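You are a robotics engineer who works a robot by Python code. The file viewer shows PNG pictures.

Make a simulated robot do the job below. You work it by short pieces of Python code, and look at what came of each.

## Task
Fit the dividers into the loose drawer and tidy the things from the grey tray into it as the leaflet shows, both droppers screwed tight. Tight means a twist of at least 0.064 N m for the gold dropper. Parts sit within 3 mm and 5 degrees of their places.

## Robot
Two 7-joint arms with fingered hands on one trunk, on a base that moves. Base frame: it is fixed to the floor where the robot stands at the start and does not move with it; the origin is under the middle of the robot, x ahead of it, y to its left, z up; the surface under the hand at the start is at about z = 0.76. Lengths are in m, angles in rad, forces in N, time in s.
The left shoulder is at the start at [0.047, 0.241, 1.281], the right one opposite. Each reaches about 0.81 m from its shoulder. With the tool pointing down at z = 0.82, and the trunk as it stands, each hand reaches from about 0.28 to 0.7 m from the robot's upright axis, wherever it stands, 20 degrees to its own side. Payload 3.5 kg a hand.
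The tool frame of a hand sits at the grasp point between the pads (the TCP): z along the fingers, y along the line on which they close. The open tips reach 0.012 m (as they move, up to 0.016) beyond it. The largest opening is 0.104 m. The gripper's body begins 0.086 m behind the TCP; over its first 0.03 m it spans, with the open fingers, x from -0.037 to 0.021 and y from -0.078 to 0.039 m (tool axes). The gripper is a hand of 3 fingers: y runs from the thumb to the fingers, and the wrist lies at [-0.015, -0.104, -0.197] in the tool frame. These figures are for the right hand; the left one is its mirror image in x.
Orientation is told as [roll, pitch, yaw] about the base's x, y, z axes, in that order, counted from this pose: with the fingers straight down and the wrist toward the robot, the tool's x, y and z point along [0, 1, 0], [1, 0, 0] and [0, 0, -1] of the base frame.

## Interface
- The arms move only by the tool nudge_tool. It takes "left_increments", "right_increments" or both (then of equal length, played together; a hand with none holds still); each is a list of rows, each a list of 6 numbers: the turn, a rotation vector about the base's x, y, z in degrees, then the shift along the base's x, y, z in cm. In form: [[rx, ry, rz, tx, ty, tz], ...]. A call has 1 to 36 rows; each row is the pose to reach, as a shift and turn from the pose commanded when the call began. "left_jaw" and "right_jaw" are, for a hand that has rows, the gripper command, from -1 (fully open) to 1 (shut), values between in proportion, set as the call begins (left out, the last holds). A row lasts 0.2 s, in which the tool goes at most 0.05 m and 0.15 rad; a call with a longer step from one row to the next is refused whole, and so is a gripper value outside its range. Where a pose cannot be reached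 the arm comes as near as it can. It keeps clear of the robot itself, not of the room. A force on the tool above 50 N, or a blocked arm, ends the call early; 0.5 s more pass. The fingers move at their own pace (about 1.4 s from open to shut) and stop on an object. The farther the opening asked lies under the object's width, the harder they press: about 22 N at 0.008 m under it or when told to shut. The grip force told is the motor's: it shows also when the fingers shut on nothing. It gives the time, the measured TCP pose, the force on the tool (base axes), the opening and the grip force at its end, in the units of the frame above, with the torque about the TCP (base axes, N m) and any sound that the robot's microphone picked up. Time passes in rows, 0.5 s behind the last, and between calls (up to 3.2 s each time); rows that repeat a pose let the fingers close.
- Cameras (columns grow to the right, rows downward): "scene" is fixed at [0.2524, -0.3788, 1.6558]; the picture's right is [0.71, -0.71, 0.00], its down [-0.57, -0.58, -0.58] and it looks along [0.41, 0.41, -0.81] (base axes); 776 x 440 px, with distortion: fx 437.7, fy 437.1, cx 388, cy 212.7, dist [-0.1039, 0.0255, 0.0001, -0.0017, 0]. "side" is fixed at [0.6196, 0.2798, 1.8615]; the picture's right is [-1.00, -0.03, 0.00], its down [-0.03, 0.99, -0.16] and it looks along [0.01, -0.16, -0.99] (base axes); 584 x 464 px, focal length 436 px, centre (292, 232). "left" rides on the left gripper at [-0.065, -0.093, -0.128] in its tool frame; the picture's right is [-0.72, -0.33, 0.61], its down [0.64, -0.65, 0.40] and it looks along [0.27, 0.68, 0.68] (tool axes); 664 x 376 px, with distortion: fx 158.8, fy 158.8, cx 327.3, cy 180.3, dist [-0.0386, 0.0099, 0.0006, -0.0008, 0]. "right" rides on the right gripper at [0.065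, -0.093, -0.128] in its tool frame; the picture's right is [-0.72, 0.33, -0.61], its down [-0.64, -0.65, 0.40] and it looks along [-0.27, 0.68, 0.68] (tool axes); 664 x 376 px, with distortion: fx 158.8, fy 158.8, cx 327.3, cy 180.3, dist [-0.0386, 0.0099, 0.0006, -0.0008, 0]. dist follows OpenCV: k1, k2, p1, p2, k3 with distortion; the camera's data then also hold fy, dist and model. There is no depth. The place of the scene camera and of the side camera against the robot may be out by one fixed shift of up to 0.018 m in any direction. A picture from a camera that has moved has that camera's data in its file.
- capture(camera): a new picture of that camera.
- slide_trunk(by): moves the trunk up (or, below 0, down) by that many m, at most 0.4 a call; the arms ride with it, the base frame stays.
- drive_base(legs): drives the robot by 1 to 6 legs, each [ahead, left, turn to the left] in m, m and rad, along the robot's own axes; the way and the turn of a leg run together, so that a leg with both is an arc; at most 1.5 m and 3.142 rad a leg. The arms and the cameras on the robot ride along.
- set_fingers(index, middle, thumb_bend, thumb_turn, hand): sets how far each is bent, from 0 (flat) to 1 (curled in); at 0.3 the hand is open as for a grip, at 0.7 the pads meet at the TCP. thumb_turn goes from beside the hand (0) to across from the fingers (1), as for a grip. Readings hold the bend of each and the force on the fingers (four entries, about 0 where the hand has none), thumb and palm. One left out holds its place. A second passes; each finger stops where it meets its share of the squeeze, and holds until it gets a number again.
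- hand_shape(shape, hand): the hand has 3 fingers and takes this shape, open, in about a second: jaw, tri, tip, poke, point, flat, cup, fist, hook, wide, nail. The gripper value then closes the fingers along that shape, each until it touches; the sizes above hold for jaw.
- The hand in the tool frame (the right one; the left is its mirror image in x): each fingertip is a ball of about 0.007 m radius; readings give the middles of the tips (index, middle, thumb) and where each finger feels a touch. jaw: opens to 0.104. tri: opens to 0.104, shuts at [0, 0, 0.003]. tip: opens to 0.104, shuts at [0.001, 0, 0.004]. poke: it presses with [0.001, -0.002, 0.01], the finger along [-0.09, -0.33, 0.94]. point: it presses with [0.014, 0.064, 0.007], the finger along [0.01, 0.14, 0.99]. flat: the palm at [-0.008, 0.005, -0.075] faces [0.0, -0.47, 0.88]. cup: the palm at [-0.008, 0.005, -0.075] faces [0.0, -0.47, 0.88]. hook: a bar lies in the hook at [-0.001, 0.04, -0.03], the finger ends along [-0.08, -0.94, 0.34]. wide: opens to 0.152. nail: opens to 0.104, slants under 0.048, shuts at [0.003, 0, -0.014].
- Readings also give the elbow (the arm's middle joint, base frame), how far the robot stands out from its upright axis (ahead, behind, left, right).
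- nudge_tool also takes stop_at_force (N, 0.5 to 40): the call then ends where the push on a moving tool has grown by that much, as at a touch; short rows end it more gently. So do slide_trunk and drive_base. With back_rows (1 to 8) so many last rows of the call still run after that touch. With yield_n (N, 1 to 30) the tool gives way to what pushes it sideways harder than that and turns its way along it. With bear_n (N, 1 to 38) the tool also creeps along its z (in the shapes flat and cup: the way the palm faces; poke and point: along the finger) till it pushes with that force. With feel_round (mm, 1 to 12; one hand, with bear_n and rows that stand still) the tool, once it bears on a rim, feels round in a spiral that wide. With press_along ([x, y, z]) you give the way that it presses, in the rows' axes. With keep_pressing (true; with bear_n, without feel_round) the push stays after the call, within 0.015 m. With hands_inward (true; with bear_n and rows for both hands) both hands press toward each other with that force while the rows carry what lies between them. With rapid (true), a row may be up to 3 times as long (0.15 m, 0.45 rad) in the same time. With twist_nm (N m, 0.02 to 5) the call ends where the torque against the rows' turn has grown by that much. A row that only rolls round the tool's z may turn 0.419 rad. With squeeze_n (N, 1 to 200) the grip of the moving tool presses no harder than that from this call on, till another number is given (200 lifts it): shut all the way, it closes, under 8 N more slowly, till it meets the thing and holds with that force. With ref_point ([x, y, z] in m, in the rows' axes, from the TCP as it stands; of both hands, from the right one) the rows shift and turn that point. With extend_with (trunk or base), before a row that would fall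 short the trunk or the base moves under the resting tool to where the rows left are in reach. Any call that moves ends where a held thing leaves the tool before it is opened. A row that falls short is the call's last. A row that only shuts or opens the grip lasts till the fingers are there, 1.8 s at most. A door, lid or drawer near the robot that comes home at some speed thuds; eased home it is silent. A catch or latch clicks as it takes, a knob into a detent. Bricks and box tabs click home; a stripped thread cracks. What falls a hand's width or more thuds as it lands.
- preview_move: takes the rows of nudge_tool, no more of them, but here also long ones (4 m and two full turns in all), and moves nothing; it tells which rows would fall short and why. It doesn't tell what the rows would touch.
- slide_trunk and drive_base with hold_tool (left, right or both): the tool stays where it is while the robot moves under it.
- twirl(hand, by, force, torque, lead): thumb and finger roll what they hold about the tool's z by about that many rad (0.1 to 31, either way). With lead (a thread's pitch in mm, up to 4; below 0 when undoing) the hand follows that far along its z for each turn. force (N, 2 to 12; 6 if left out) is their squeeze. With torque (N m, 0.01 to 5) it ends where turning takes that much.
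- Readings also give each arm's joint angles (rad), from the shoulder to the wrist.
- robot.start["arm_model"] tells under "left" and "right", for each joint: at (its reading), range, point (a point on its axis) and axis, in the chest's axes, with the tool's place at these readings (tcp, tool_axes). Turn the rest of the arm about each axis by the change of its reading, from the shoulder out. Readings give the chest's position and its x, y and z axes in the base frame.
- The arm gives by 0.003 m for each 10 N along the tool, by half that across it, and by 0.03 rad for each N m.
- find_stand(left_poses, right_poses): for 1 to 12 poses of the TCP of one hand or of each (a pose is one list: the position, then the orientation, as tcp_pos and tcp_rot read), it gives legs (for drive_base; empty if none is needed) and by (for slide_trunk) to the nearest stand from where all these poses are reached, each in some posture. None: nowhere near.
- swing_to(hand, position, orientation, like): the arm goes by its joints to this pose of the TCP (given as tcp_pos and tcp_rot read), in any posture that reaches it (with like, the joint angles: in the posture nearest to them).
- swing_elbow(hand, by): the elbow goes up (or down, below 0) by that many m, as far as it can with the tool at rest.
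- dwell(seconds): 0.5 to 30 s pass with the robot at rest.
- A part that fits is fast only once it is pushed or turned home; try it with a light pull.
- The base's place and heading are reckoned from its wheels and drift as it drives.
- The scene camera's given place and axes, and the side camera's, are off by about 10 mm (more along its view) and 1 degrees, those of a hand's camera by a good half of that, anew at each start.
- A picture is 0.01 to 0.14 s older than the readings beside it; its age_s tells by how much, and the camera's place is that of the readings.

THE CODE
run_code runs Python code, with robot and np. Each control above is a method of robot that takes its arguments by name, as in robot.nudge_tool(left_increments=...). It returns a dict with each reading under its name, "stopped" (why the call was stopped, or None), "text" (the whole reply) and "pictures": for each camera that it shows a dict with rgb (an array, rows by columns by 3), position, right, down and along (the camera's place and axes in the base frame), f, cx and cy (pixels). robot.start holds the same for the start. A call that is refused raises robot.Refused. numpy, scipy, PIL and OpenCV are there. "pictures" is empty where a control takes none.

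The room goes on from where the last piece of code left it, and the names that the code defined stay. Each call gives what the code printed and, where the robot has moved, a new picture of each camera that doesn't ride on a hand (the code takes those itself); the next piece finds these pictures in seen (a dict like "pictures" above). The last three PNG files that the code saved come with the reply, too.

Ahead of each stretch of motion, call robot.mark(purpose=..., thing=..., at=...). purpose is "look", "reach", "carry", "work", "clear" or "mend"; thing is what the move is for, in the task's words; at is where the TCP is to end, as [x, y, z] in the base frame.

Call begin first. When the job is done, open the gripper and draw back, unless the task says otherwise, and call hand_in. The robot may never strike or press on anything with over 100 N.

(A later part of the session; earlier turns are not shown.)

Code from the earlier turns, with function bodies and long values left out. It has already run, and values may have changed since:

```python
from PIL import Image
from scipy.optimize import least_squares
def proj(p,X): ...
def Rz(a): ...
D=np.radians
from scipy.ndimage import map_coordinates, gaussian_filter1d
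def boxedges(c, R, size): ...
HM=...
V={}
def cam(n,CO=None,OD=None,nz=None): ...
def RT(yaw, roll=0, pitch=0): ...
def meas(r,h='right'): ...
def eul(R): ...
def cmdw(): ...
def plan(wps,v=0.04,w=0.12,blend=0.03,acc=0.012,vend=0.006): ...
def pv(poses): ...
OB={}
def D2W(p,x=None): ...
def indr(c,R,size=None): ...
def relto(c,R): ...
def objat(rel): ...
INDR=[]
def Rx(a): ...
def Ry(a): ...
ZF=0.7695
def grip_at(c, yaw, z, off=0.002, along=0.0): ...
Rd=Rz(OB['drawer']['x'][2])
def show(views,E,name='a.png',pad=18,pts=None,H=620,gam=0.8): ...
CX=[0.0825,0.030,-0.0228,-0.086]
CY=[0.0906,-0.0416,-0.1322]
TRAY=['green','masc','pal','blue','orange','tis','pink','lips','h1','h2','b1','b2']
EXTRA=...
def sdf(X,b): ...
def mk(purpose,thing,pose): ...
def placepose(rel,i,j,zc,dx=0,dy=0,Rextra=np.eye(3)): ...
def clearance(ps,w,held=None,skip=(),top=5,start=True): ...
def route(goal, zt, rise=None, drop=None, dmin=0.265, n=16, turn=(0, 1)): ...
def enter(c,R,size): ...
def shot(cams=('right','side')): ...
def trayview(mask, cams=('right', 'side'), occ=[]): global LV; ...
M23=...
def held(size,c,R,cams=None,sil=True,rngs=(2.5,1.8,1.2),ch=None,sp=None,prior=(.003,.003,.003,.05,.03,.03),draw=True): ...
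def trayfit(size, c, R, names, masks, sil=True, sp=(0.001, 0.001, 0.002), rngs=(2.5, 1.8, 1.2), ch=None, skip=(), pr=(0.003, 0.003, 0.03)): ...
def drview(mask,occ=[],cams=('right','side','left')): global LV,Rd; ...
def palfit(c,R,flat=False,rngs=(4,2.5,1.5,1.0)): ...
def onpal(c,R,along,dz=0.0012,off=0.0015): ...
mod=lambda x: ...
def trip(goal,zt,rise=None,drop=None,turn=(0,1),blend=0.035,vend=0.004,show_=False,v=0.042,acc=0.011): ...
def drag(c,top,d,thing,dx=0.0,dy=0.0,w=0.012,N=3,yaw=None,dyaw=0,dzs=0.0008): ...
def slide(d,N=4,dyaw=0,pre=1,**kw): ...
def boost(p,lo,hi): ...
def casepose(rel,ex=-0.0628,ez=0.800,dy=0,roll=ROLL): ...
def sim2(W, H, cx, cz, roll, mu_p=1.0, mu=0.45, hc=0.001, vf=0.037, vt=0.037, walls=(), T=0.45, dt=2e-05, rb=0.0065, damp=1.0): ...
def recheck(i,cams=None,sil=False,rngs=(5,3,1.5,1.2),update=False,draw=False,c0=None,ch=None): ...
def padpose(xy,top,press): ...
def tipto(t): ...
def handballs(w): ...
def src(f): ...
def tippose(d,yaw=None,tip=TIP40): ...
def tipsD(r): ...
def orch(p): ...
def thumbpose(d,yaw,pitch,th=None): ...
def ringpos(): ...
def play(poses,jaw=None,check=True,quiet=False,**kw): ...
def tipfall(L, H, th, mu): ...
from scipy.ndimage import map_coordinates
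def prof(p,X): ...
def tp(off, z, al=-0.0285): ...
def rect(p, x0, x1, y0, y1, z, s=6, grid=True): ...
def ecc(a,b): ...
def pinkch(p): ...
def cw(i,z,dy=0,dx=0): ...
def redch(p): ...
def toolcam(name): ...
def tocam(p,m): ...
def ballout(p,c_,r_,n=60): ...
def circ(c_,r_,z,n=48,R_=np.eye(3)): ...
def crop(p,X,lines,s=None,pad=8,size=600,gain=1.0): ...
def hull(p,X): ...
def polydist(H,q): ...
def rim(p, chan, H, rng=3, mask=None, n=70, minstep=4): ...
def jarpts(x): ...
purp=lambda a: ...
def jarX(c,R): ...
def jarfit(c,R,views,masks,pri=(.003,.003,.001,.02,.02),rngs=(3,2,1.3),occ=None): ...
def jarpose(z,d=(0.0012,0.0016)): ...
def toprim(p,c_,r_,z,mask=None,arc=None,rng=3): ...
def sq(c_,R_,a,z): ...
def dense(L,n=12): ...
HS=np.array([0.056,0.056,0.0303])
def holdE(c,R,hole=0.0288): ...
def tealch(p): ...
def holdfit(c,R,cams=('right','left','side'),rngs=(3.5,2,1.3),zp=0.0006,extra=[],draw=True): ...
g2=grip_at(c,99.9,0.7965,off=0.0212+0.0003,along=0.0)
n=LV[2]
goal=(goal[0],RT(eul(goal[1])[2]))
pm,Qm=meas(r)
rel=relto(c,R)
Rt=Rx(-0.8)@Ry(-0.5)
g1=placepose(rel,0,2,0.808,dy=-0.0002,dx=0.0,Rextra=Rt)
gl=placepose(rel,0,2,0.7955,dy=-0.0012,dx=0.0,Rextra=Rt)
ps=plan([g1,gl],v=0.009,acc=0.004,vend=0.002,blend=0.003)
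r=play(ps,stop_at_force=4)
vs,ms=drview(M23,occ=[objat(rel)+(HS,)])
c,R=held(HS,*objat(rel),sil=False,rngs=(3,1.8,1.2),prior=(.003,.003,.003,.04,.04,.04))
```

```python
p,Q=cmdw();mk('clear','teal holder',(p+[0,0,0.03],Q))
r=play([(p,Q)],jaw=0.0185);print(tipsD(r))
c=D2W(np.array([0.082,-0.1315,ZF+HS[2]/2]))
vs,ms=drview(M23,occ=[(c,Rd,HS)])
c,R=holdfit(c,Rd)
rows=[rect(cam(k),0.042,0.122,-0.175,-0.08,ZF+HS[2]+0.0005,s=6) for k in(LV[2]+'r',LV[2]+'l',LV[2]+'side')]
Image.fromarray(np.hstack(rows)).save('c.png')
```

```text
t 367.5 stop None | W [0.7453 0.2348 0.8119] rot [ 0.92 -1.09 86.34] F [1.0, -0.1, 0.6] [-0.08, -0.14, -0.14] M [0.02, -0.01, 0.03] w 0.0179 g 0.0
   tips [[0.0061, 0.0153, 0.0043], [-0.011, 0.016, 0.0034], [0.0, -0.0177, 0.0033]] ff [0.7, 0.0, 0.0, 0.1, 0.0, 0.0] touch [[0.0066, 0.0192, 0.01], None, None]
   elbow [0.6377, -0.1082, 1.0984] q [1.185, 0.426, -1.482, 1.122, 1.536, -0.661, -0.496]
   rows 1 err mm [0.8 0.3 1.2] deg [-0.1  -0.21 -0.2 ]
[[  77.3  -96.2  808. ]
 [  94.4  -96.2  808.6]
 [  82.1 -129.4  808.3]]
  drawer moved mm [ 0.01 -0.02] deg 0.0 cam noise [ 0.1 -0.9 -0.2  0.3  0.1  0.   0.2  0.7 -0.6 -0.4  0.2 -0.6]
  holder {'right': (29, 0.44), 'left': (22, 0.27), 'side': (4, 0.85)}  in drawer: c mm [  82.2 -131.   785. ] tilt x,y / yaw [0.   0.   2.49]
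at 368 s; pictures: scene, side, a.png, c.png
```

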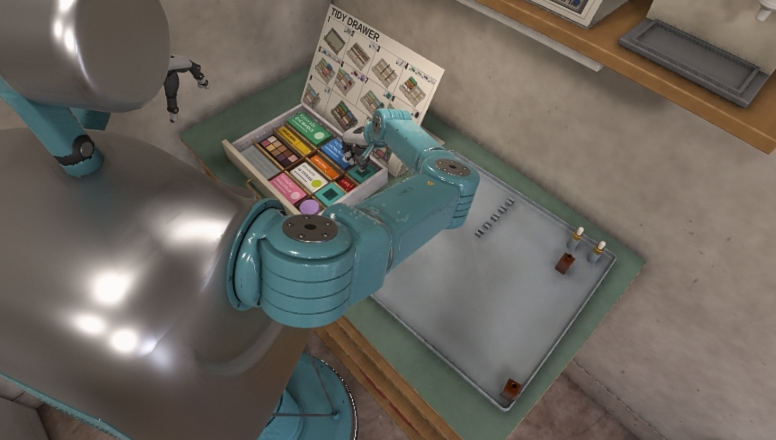

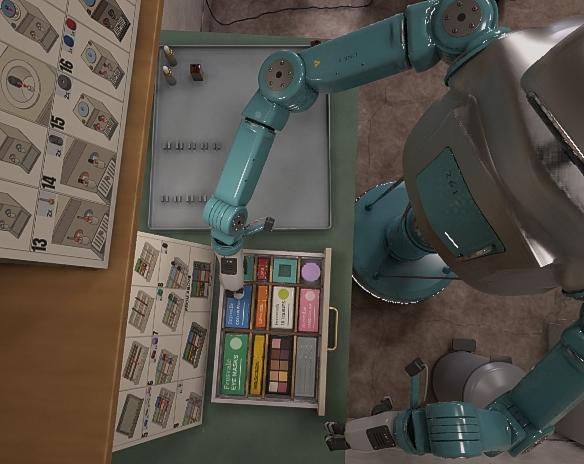

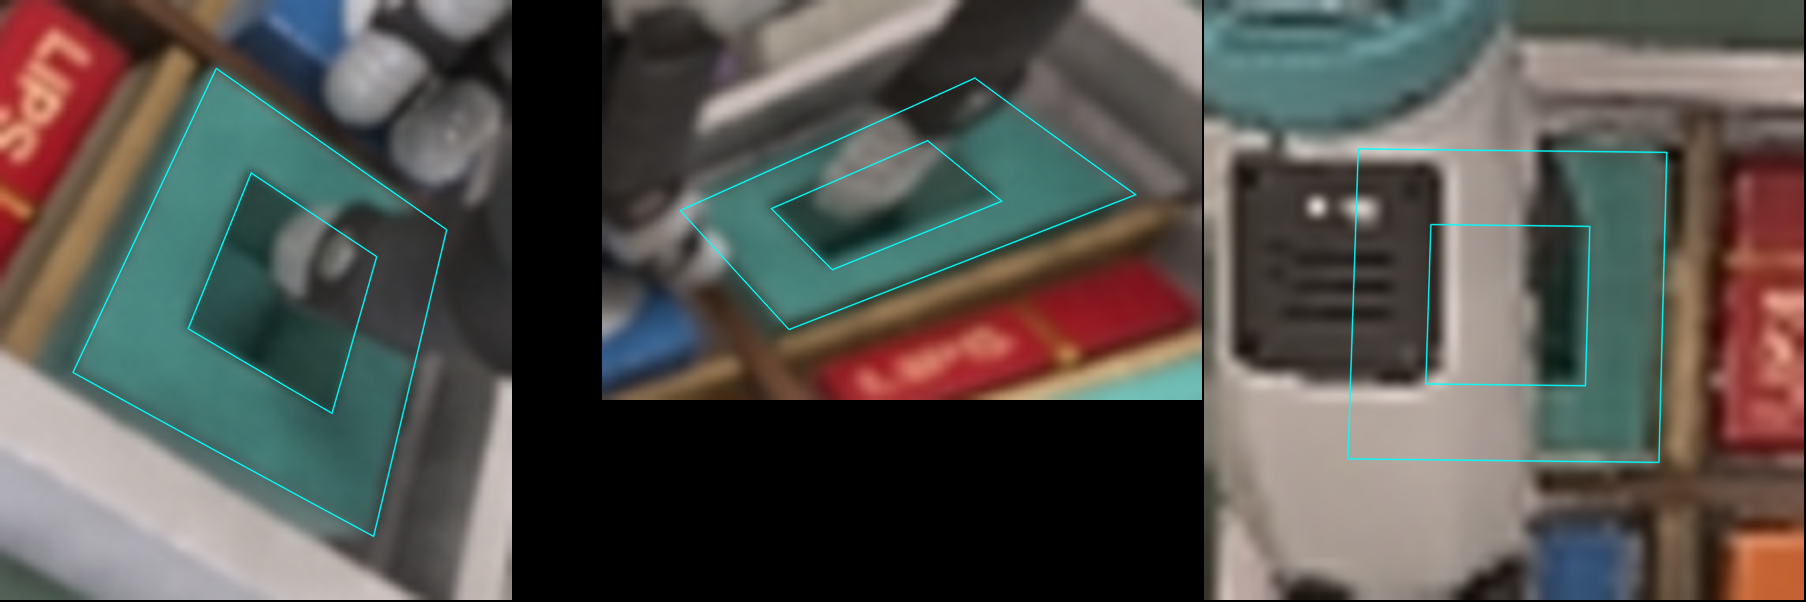

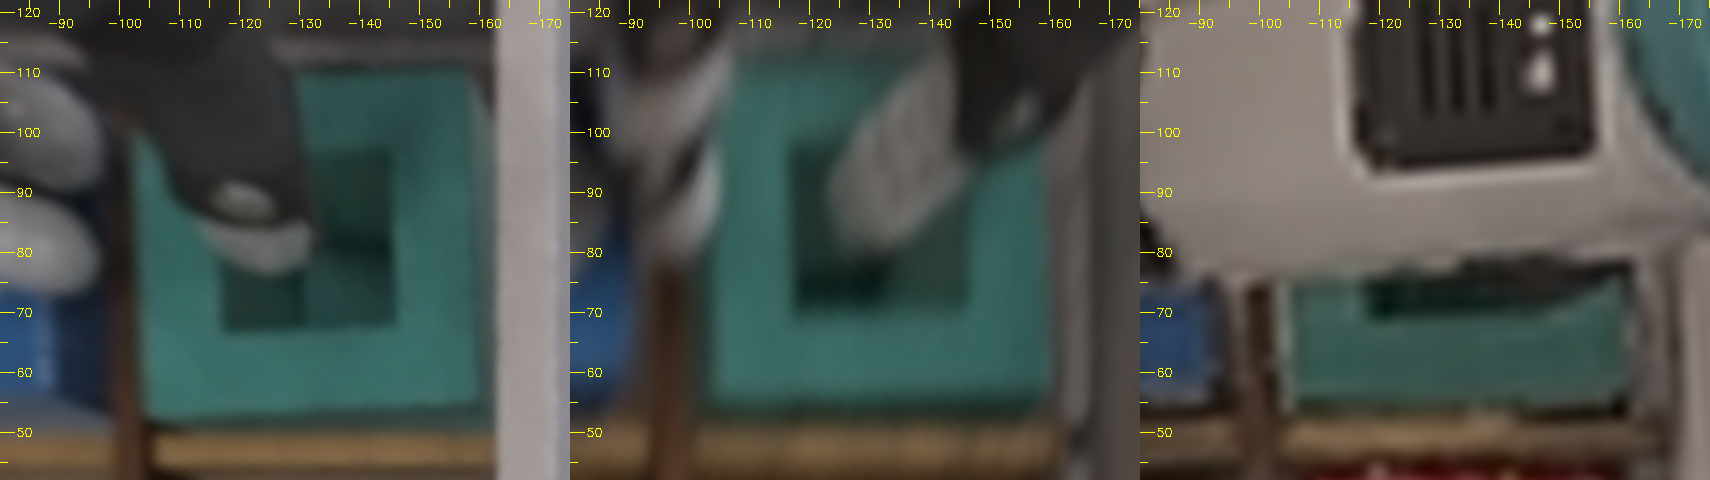

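```python
enter(D2W(np.array([0.0824,-0.1312,ZF+HS[2]/2+0.0003])),Rd@Rz(D(2.4)),HS);IH0=len(INDR)-1
print(OB['b1']['x'],OB['b2']['x'])
def best(X,top=6,maxd=0.4):
    out=[]
    for k,v in V.items():
        if not k.endswith('r') or 'p' not in v: continue
        try: p=cam(k)
        except Exception: continue
        d=X-p['position'];z=d@p['along']
        if z<0.03 or np.linalg.norm(d)>maxd: continue
        uv=proj(p,X[None])[0]
        if not(12<uv[0]<652 and 12<uv[1]<364) or HM['right'][int(uv[1]),int(uv[0])]: continue
        out.append((round(float(z),3),k,uv.round(0).tolist()))
    return sorted(out)[:top]
for nm,X in[('b1',(0.8863,-0.2941,0.8)),('b2',(0.5765,-0.371,0.8)),('d1',(0.952,-0.28,0.815)),('d2',(0.954,-0.336,0.815))]:
    print(nm,best(np.array(X),8))
```

```text
[ 0.8863 -0.2941  0.0495  0.0254  0.025   0.767   0.8076] [ 0.5765 -0.371   0.104   0.0253  0.0274  0.7666  0.805 ]
b1 [(0.192, 'g1b_r', [449.0, 340.0]), (0.195, 'g1a_r', [445.0, 339.0]), (0.22, 'v30_r', [459.0, 318.0]), (0.226, 'g3_r', [412.0, 247.0]), (0.23, 'h1_r', [404.0, 332.0]), (0.234, 'v100_r', [353.0, 151.0]), (0.248, 'v29_r', [429.0, 314.0]), (0.255, 'g4_r', [461.0, 305.0])]
b2 [(0.084, 'v30_r', [220.0, 273.0]), (0.097, 'g3_r', [133.0, 82.0]), (0.112, 'v29_r', [213.0, 272.0]), (0.222, 'g7_r', [441.0, 317.0]), (0.224, 'g6_r', [439.0, 317.0])]
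d1 [(0.201, 'g2_r', [448.0, 306.0]), (0.219, 'v100_r', [332.0, 106.0]), (0.224, 'g1b_r', [448.0, 279.0]), (0.228, 'g1a_r', [443.0, 279.0]), (0.242, 'v102_r', [318.0, 122.0]), (0.242, 'v99_r', [317.0, 121.0]), (0.244, 'v101_r', [318.0, 122.0]), (0.262, 'h1_r', [409.0, 281.0])]
d2 [(0.19, 'v111_r', [420.0, 266.0]), (0.203, 'g3_r', [451.0, 302.0]), (0.209, 'v110_r', [399.0, 269.0]), (0.216, 'g2_r', [467.0, 323.0]), (0.243, 'g1a_r', [461.0, 295.0]), (0.259, 'v100_r', [352.0, 107.0]), (0.277, 'h1_r', [426.0, 295.0]), (0.282, 'v99_r', [338.0, 120.0])]
at 368 s; pictures: none, as the robot has not moved
```

```python
def zoomat(k,X,ext=0.035,size=470,gain=1.5,lines=[]):
    B=np.array([[sx*0.018,sy*0.018,sz*ext] for sx in(-1,1) for sy in(-1,1) for sz in(-1,1)])+X
    return crop(cam(k),B,lines,size=size,pad=2,gain=gain)
b1=np.array([0.8863,-0.2941,0.795]);b2=np.array([0.5765,-0.371,0.795]);d1=np.array([0.952,-0.28,0.81]);d2=np.array([0.954,-0.336,0.81])
rows=[np.hstack([zoomat(k,b2,gain=1.8) for k in('v30_r','v29_r','g3_r','v99_r')]),np.hstack([zoomat(k,b1,gain=1.8) for k in('g1b_r','v30_r','g3_r','v100_r')]),np.hstack([zoomat('v111_r',d2,0.045,gain=1.2),zoomat('g3_r',d2,0.045,gain=1.2),zoomat('g2_r',d1,0.045,gain=1.2),zoomat('v100_r',d1,0.045,gain=1.2)])]
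Image.fromarray(np.vstack(rows)).save('a.png')
```

```text
at 368 s; pictures: a.png
```

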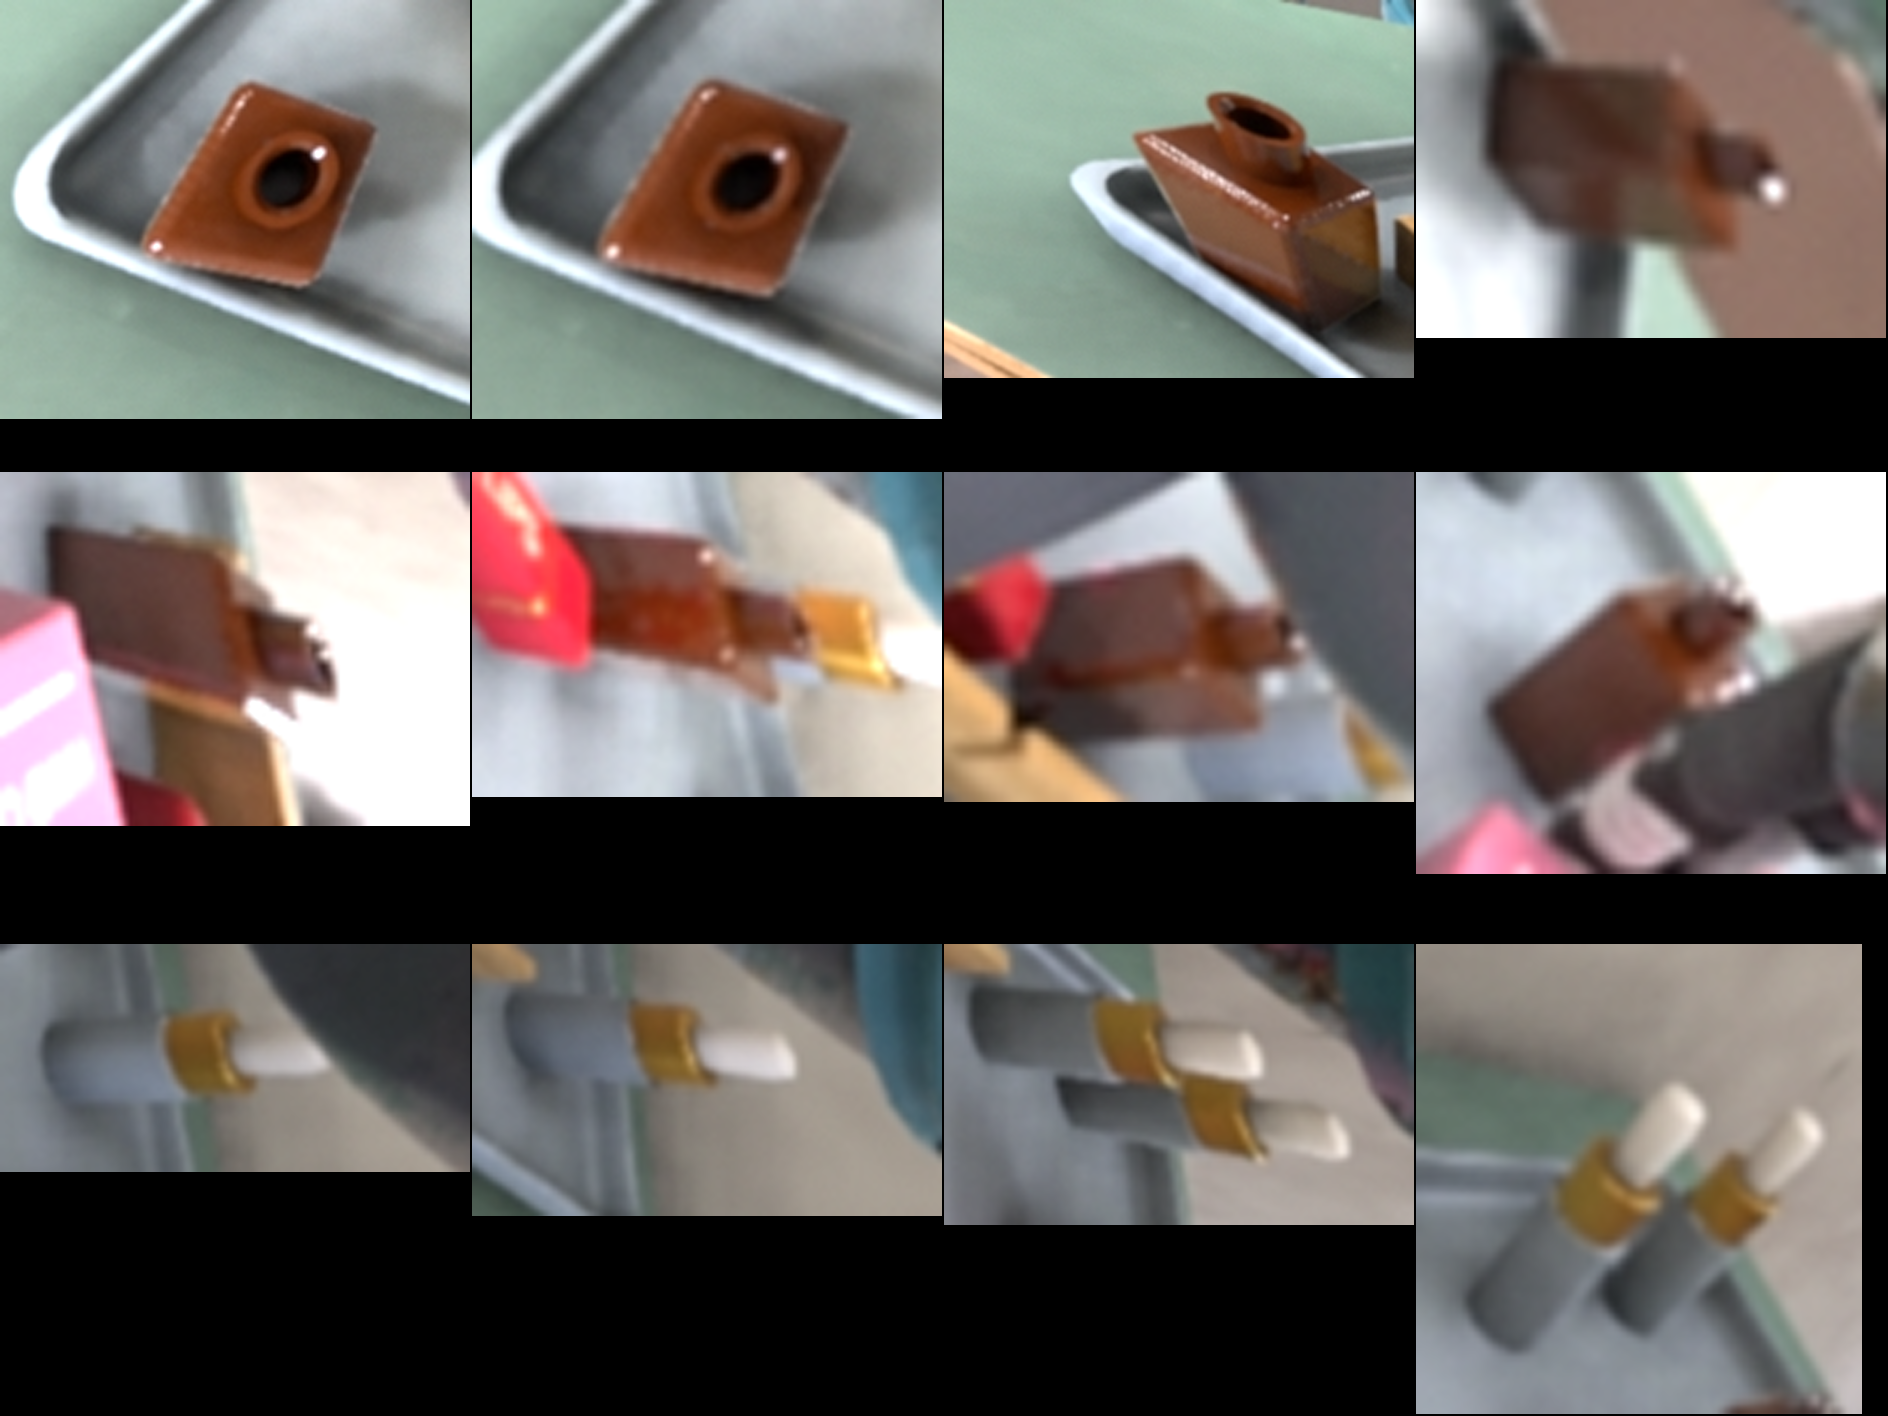

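```python
brown=lambda a:(a[...,0]-0.5*a[...,1]-0.5*a[...,2])*2-0.15*a.mean(-1)
def bodypts(a,H,rr=0.0015):
    P_=[]
    for sx in(-1,1):
        for sy in(-1,1):
            for sz in(-1,1):
                o=np.array([sx*(a/2-rr),sy*(a/2-rr),sz*(H/2-rr)])
                for d in[(1,0,0),(0,1,0),(0,0,1),(.707,.707,0),(.707,0,.707),(0,.707,.707),(.577,.577,.577)]: P_.append(o+rr*np.array(d)*[sx,sy,sz])
    return np.array(P_)
def bottlelines(c_,R_,a,H,rn,hn,rb):
    L=[dense(sq(c_,R_,a,H/2)),dense(sq(c_,R_,a,-H/2))]
    L+=[dense(np.array([c_+R_@[sx*a/2,sy*a/2,-H/2],c_+R_@[sx*a/2,sy*a/2,H/2]])) for sx in(-1,1) for sy in(-1,1)]
    L+=[circ((0,0),r_,z)@R_.T+c_ for r_,z in((rn,H/2+hn),(rb,H/2+hn),(rn,H/2))]
    return L
def fitbody(x,names,rngs=(3,2,1.3),pri=(.004,.004,.1,.002,.003)):
    x0=np.array(x,float);x=x0.copy();cs=[cam(k) for k in names]
    X=lambda x:bodypts(x[3],x[4])@Rz(x[2]).T+[x[0],x[1],0.767+x[4]/2]
    for rng in rngs:
        O=[]
        for p in cs:
            q=rim(p,brown,hull(p,X(x)),rng,minstep=5);hn_=hull(p,np.vstack([circ(x[:2],0.009,0.767+x[4]),circ(x[:2],0.009,0.767+x[4]+0.012)]))
            O.append(q[polydist(hn_,q)>0.5] if len(q) else q)
        def f(x):
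            e=np.concatenate([polydist(hull(p,X(x)),q) for p,q in zip(cs,O) if len(q)])/0.5;return np.r_[np.sign(e)*np.sqrt(np.log1p(e*e)),(x-x0)/pri]
        x=least_squares(f,x,x_scale=0.001).x
    print((x[:2]*1000).round(1),np.degrees(x[2]).round(1),(x[3:]*1000).round(1),[len(q) for q in O]);return x
xb2=fitbody([0.5765,-0.371,0.104,0.026,0.039],['v30_r','v29_r','g3_r','v99_r'])
xb1=fitbody([0.8863,-0.2941,0.0495,xb2[3],xb2[4]],['v109_side','v99_r','v109_scene','h1_r'],pri=(.004,.004,.1,.0005,.001))
def BL(x,rn=0.0068,hn=0.010,rb=0.0037): return bottlelines(np.array([x[0],x[1],0.767+x[4]/2]),Rz(x[2]),x[3],x[4],rn,hn,rb)
rows=[np.hstack([zoomat(k,b2,gain=1.8,lines=BL(xb2)) for k in('v30_r','v29_r','g3_r','v99_r')]),np.hstack([zoomat(k,b1,gain=1.8,lines=BL(xb1)) for k in('g1b_r','v99_r','v109_side','v109_scene')])]
Image.fromarray(np.vstack(rows)).save('a.png')
```

```text
[ 576.3 -369.3] 12.0 [25.5 41.9] [58, 70, 30, 43]
[ 887.7 -292.7] 3.3 [24.6 42.5] [47, 49, 53, 31]
at 368 s; pictures: a.png
```

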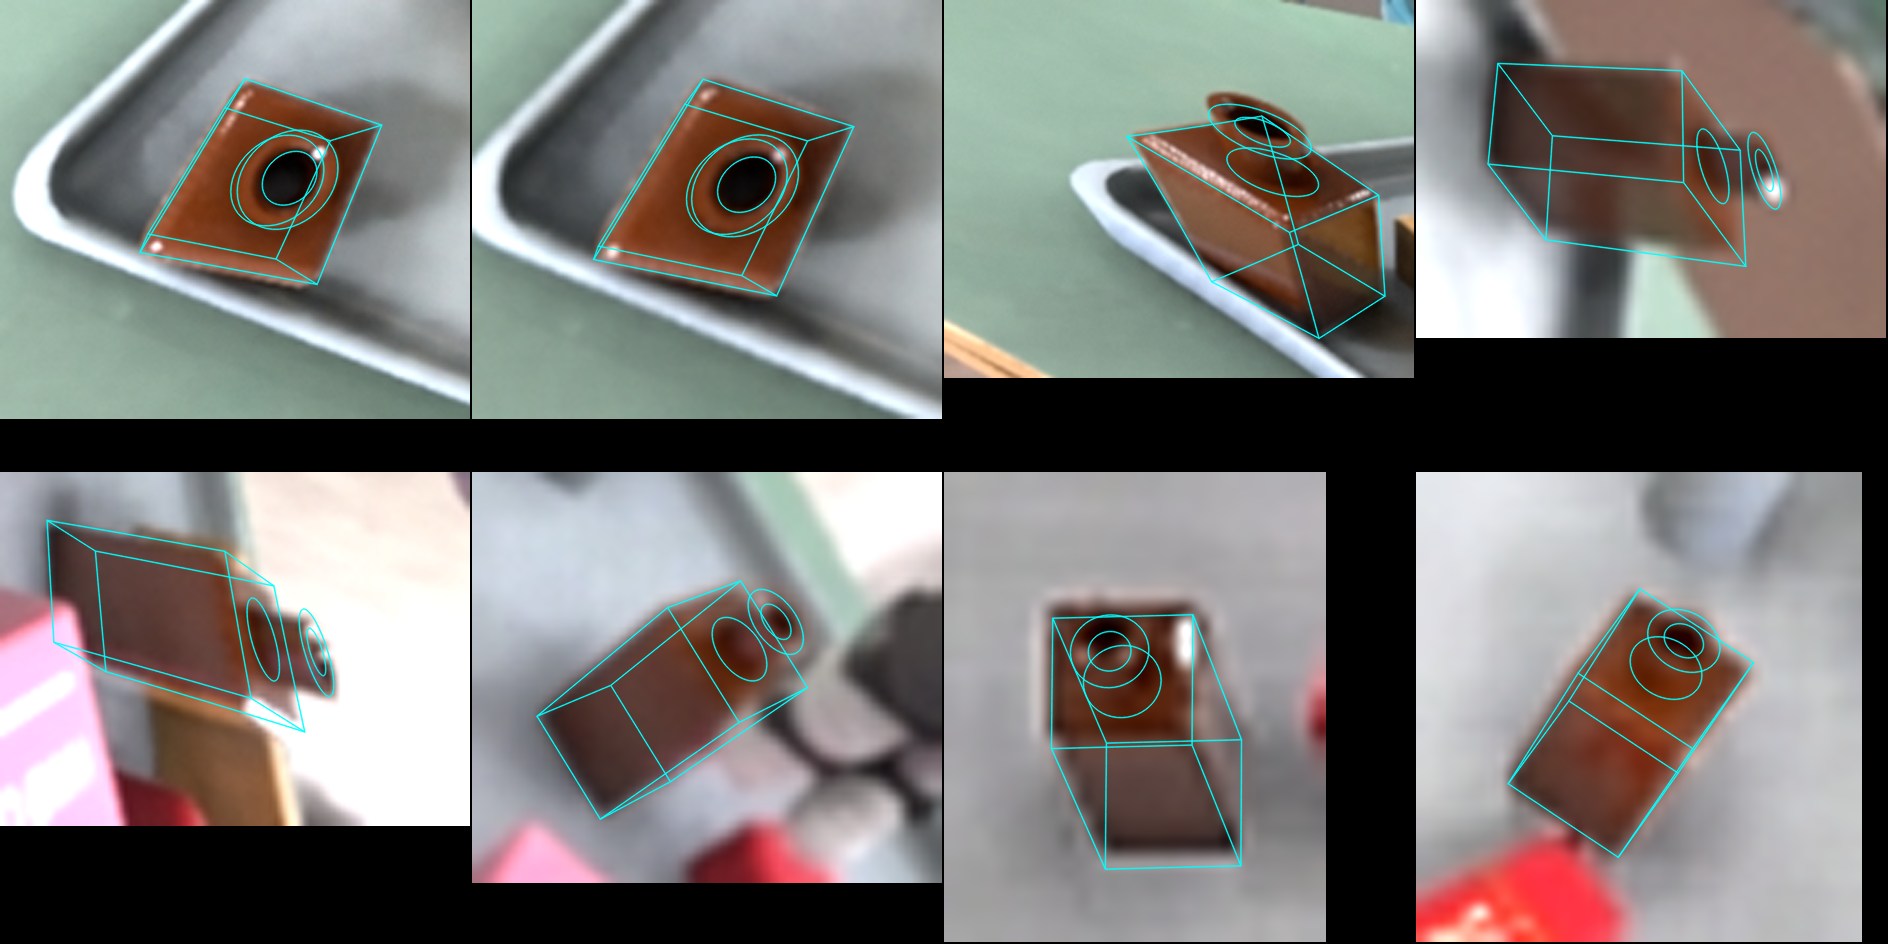

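```python
BT=np.array([0.0256,0.0256,0.042])
OB['b2']['x']=np.array([0.5765,-0.3695,D(12),0.0256,0.0256,0.767,0.809]);OB['b1']['x']=np.array([0.887,-0.293,D(3),0.0256,0.0256,0.767,0.809])
EXTRA['n1']=(np.array([0.887,-0.293,0.814]),np.eye(3),np.array([0.0135,0.0135,0.012]));EXTRA['n2']=(np.array([0.5765,-0.3695,0.814]),np.eye(3),np.array([0.0135,0.0135,0.012]))
g=grip_at((0.5765,-0.3695),102,0.842,off=0.0005)
p,Q=cmdw();W=[(p+Rd@[0,-0.002,0.012],Q)]+route(g,0.856,0.848,0.855,0.27)
ps=plan(W,v=0.044,w=0.135,blend=0.025,vend=0.004,acc=0.011);print(len(ps),pv(ps+[(g[0]-[0,0,0.035],g[1])]))
print(np.array([np.r_[p*1000,eul(Q)[2]] for p,Q in ps]).round(0))
clearance(ps[:1],0.033,top=4);clearance(ps[1:],0.044,top=4,start=False)
```

```text
19 every row is in reach
[[ 744.  233.  821.   87.]
 [ 744.  232.  843.   87.]
 [ 735.  202.  850.   87.]
 [ 724.  161.  852.   88.]
 [ 712.  119.  853.   90.]
 [ 701.   77.  854.   91.]
 [ 689.   35.  855.   92.]
 [ 677.   -6.  855.   93.]
 [ 666.  -48.  856.   94.]
 [ 654.  -90.  856.   95.]
 [ 643. -132.  857.   96.]
 [ 631. -173.  857.   97.]
 [ 619. -215.  858.   98.]
 [ 608. -257.  858.   99.]
 [ 596. -299.  857.  100.]
 [ 586. -334.  856.  101.]
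 [ 579. -358.  855.  102.]
 [ 577. -368.  846.  102.]
 [ 576. -369.  842.  102.]]
  clearance [('hand/in9', -0.8, 1), ('hand/in16', -0.4, 1), ('hand/in4', 8.4, 1), ('hand/wall4', 15.0, 1), ('hand/leaflet', 61.0, 1)]
  clearance [('hand/wall3', 17.3, 1), ('hand/n2', 20.7, 17), ('hand/b2', 26.2, 17), ('hand/wall1', 27.7, 1), ('hand/leaflet', 78.7, 1)]
at 368 s; pictures: scene, side
```

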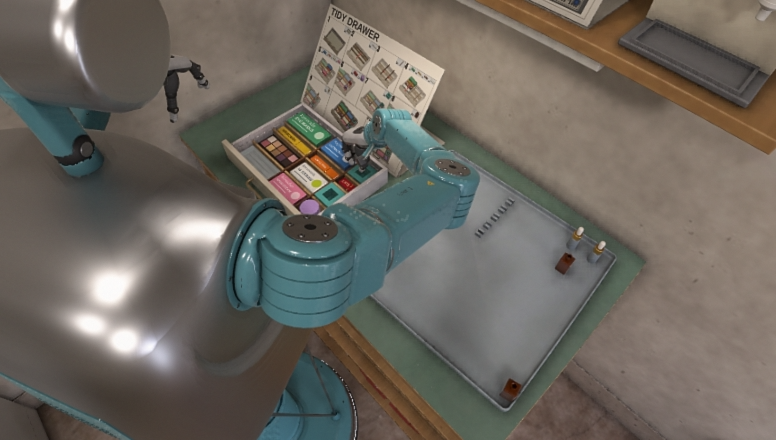

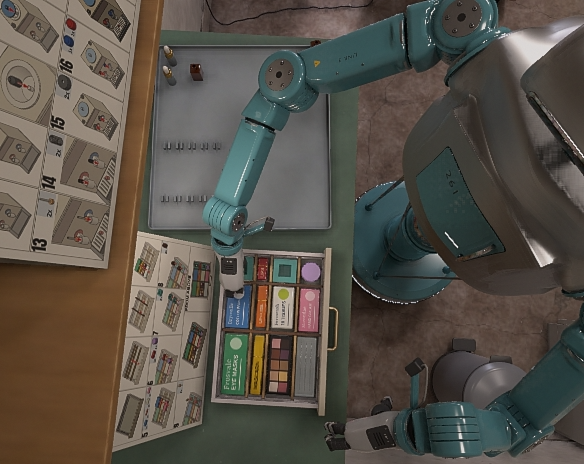

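```python
mk('reach','brown bottle',(g[0]-[0,0,0.035],g[1]))
r=play(ps)
vs,ms=trayview(M23,cams=('right','side','scene'));n=LV[2]
x=fitbody([0.5765,-0.3695,D(12),0.0256,0.042],[n+'r'],pri=(.003,.003,.05,.0003,.0005))
Image.fromarray(np.hstack([zoomat(n+'r',b2,gain=1.6,lines=BL(x,hn=0.011),size=700),zoomat(n+'r',b2,gain=1.6,size=700)])).save('a.png')
rows=[rect(cam(n+'side'),-0.125,0.125,-0.175,0.175,0.795,s=3.5)]
Image.fromarray(np.hstack(rows)).save('c.png')
```

```text
t 371.9 stop None | W [ 0.5754 -0.3665  0.8434] rot [  0.    -0.29 101.81] F [0.2, 0.1, -0.3]  M [-0.02, 0.04, 0.02] w 0.0195 g 0.1
   tips [[0.0061, 0.0153, 0.0043], [-0.011, 0.016, 0.0034], [0.0001, -0.017, 0.0028]] ff [0.1, 0.1, 0.0, 0.1, 0.1, 0.0] touch [None, None, None]
   elbow [0.4425, -0.4302, 1.2615] q [1.087, 1.876, -1.979, 1.543, 2.672, -0.99, -2.407]
   rows 19 err mm [-1.   2.5  1.4] deg [ 0.28  0.06 -0.19]
odo [0.29 1.03 3.13] sd [0.59 0.57 0.86] nz [1.8 0.2 0.5 0.2 0.4 0.4] [(66, 0.36)]
[ 575.9 -367.9] 12.5 [25.2 41.6] [47]
at 372 s; pictures: scene, side, a.png, c.png
```

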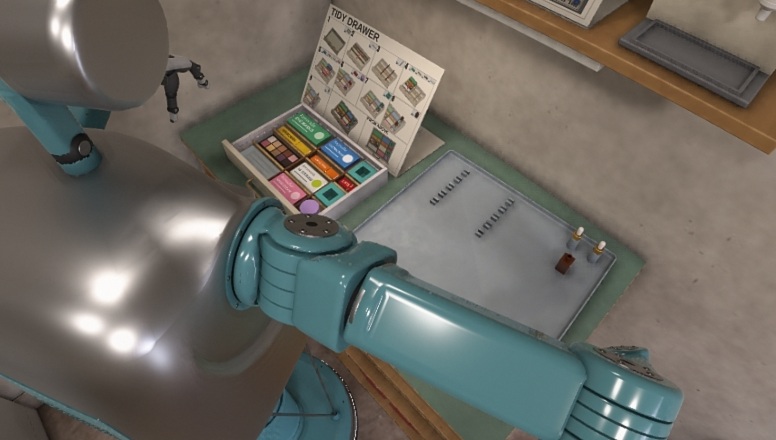

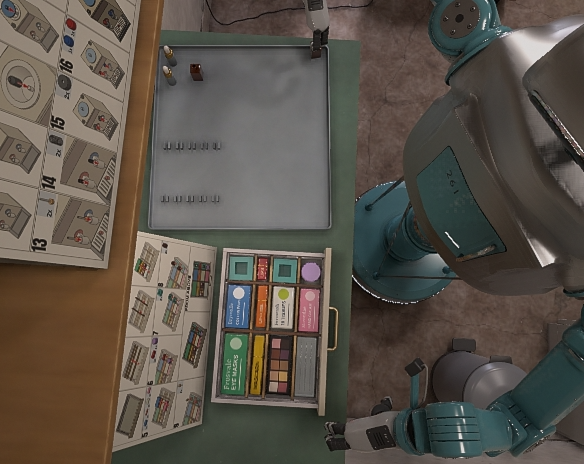

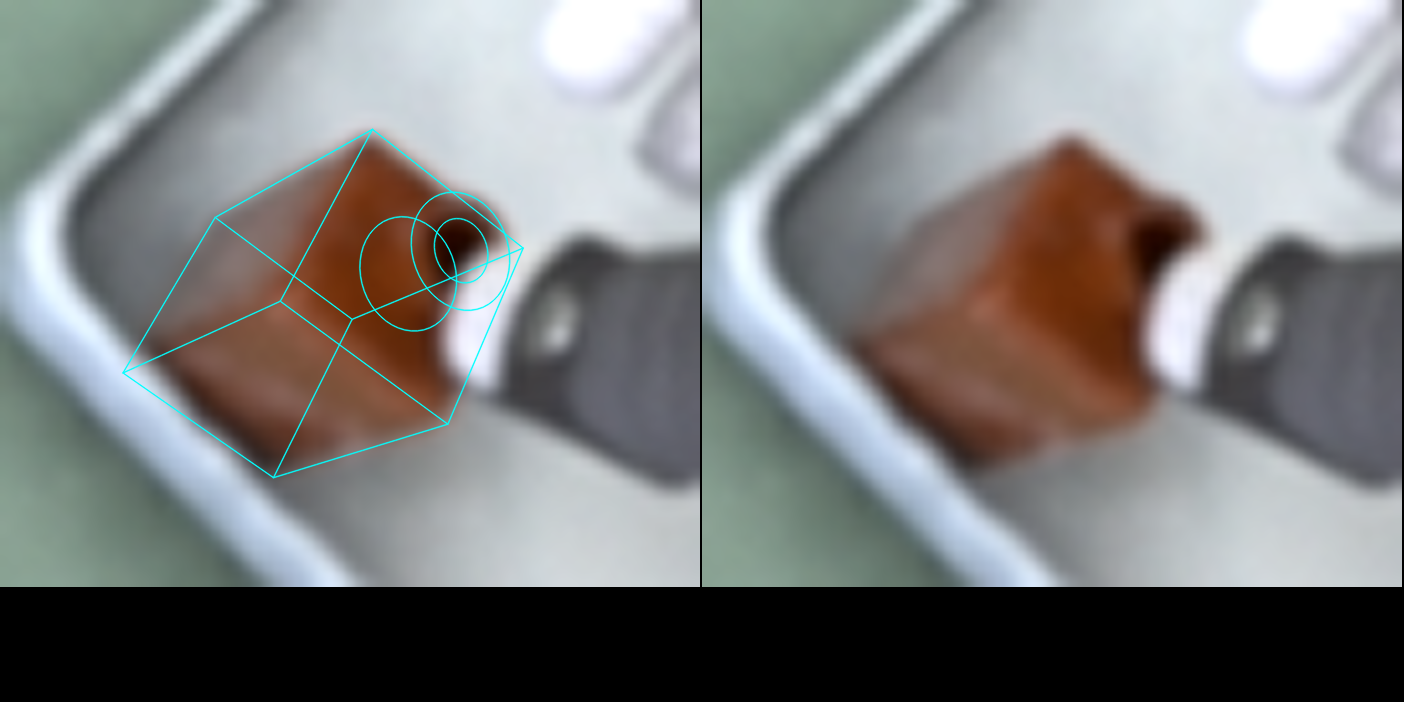

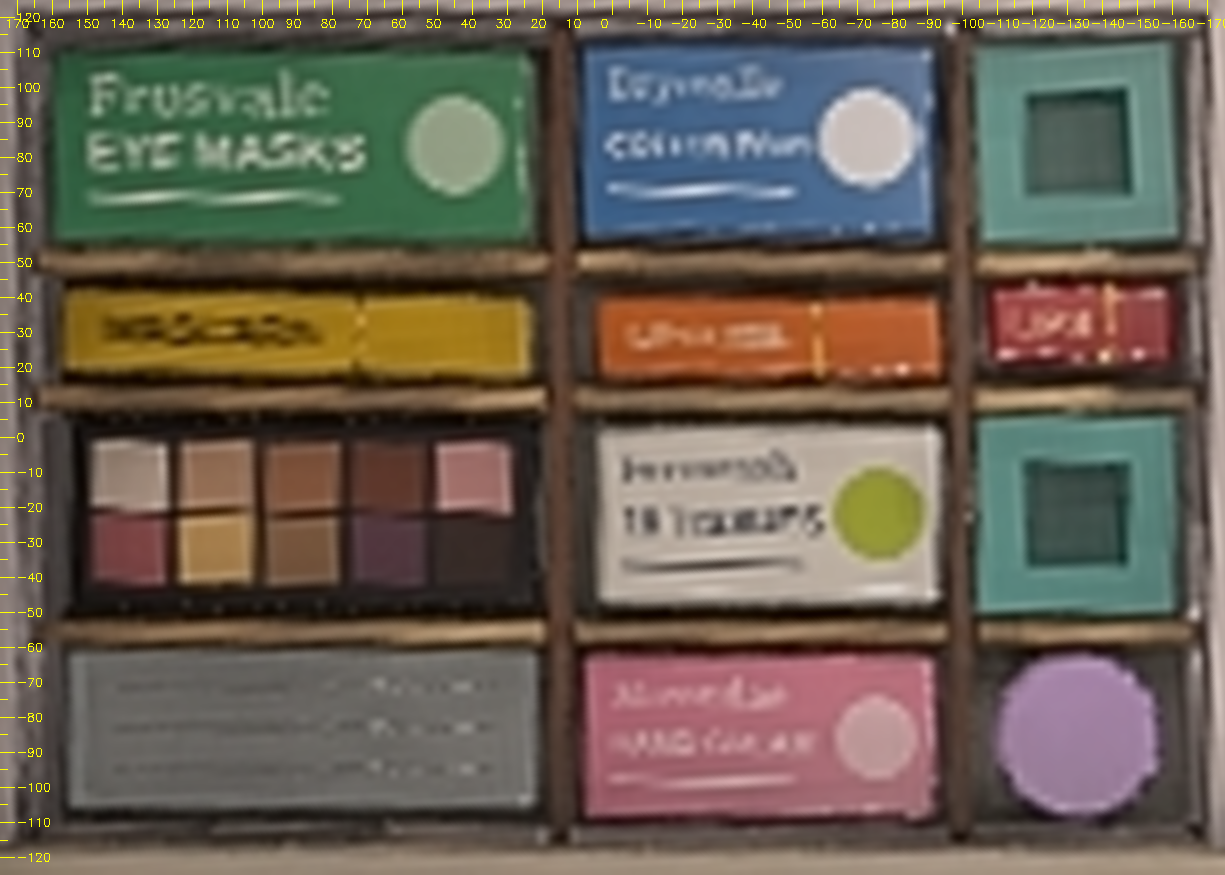

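```python
acc=[]
for i in range(6):
    k=shot(('side',));acc.append(np.asarray(cam(k+'side')['rgb'],float))
ps_=dict(cam(k+'side'));ps_['rgb']=np.mean(acc,0)
def profile(p,a,b,z,off,step=0.00025):
    # along a->b in the drawer frame, averaged over sideways offsets
    a=np.array(a);b=np.array(b);L=np.linalg.norm(b-a);u=(b-a)/L;nrm=np.array([-u[1],u[0]]);t=np.arange(0,L,step);o=D2W(np.array([0,0,z]));im=np.asarray(p['rgb'],float);out=0
    for s in off:
        X=a+t[:,None]*u+s*nrm;uv=proj(p,o+np.c_[X,0*t]@Rd.T);out=out+np.stack([map_coordinates(im[...,k],[uv[:,1],uv[:,0]],order=3,mode='nearest') for k in range(3)],1)
    return t,out/len(off)
def edge(p,axis,pos,along,half,z,rng=0.004,lum=True):
    a,b=((pos-0.008,along),(pos+0.008,along)) if axis==0 else ((along,pos-0.008),(along,pos+0.008))
    t,P_=profile(p,a,b,z,np.linspace(-half,half,9));g=gaussian_filter1d(P_@[0.3,0.59,0.11],2,order=1);t=t-0.008+pos
    g=np.abs(g);g[np.abs(t-pos)>rng]=0;j=g.argmax();return t[j]*1000
def ridge(p,axis,pos,along,half,z=0.7965,ch=(1,0,-1)):
    a,b=((pos-0.007,along),(pos+0.007,along)) if axis==0 else ((along,pos-0.007),(along,pos+0.007))
    t,P_=profile(p,a,b,z,np.linspace(-half,half,9));v=P_@np.array(ch,float);t=t-0.007+pos;v=v-0.5*(v.max()+np.percentile(v,15));v[v<0]=0;return (t*v).sum()/v.sum()*1000
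print('cross dividers',[[round(ridge(ps_,1,y,CX[i],0.012,ch=(1,0,0)),1) for i in range(4)] for y in(0.0159,-0.0994)])
print('long dividers',[[round(ridge(ps_,0,x,CY[j],0.02,ch=(1,1,0)),1) for j in range(3)] for x in(0.0493,0.0105,-0.0561)])
NM={5:'green',6:'masc',7:'pal',8:'clear',9:'blue',10:'orange',11:'tis',12:'pink',13:'lips',14:'jar',15:'h2',16:'h0'}
CELL={5:(0,0),6:(1,0),7:(2,0),8:(3,0),9:(0,1),10:(1,1),11:(2,1),12:(3,1),13:(1,2),14:(3,2),15:(2,2),16:(0,2)}
def allside(p):
  for i,nm in NM.items():
    cd,_,sz=INDR[i];sz=np.array(sz);z=ZF+sz[2]-0.0005
    if nm=='jar': sz=np.array([0.046,0.046,0.038])
    hx,hy=(0.003,0.003) if nm=='jar' else (sz[0]*0.35,sz[1]*0.35)
    ex=[edge(p,0,cd[0]+s*sz[0]/2,cd[1],hy,z,0.0025) for s in(-1,1)];ey=[edge(p,1,cd[1]+s*sz[1]/2,cd[0],hx,z,0.003) for s in(-1,1)]
    ci,cj_=CELL[i];print('%-7s x %6.1f (w %5.1f) y %6.1f (l %5.1f)  off %5.1f %5.1f   stored off %5.1f %5.1f'%(nm,np.mean(ex),ex[1]-ex[0],np.mean(ey),ey[1]-ey[0],np.mean(ex)-CX[ci]*1000,np.mean(ey)-CY[cj_]*1000,(cd[0]-CX[ci])*1000,(cd[1]-CY[cj_])*1000))
allside(ps_)
rows=[rect(cam(k),-0.055,0.05,-0.11,0.028,0.7895,s=5.5) for k in('v125_r','v131_r','v109_r','v109_l')]
Image.fromarray(np.vstack([np.hstack(rows[:2]),np.hstack(rows[2:])])).save('c.png')
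```

```text
cross dividers [[np.float64(14.6), np.float64(15.2), np.float64(14.8), np.float64(22.4)], [np.float64(-102.3), np.float64(-92.7), np.float64(-92.7), np.float64(-92.5)]]
long dividers [[np.float64(50.2), np.float64(50.2), np.float64(49.9)], [np.float64(11.3), np.float64(11.1), np.float64(10.2)], [np.float64(-57.3), np.float64(-56.1), np.float64(-55.6)]]
green   x   80.4 (w  56.1) y   92.7 (l 137.4)  off  -2.1   2.1   stored off  -1.6   1.1
masc    x   30.0 (w  22.8) y   90.8 (l 133.1)  off  -0.0   0.2   stored off  -0.4   0.2
pal     x  -24.8 (w  52.4) y   89.3 (l 134.5)  off  -2.0  -1.3   stored off   0.2   0.4
clear   x  -83.7 (w  45.0) y   89.5 (l 134.5)  off   2.3  -1.1   stored off   1.3   0.9
blue    x   83.2 (w  54.9) y  -41.6 (l  98.4)  off   0.7  -0.0   stored off   0.2  -0.2
orange  x   29.1 (w  21.5) y  -44.7 (l  97.2)  off  -0.9  -3.1   stored off  -0.4  -2.2
tis     x  -22.0 (w  51.1) y  -44.4 (l  97.6)  off   0.8  -2.8   stored off   0.2  -0.7
pink    x  -84.7 (w  45.4) y  -42.3 (l  99.3)  off   1.3  -0.7   stored off  -0.2   0.1
lips    x   33.2 (w  20.6) y -134.0 (l  49.3)  off   3.2  -1.8   stored off   2.0  -0.8
jar     x  -84.3 (w  45.2) y -132.1 (l  43.8)  off   1.7   0.1   stored off  -0.2   1.0
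h2      x  -22.2 (w  55.2) y -132.2 (l  55.8)  off   0.6   0.0   stored off   0.0   0.9
h0      x   81.8 (w  59.2) y -132.1 (l  55.8)  off  -0.7   0.1   stored off  -0.1   1.0
at 372 s; pictures: c.png
```

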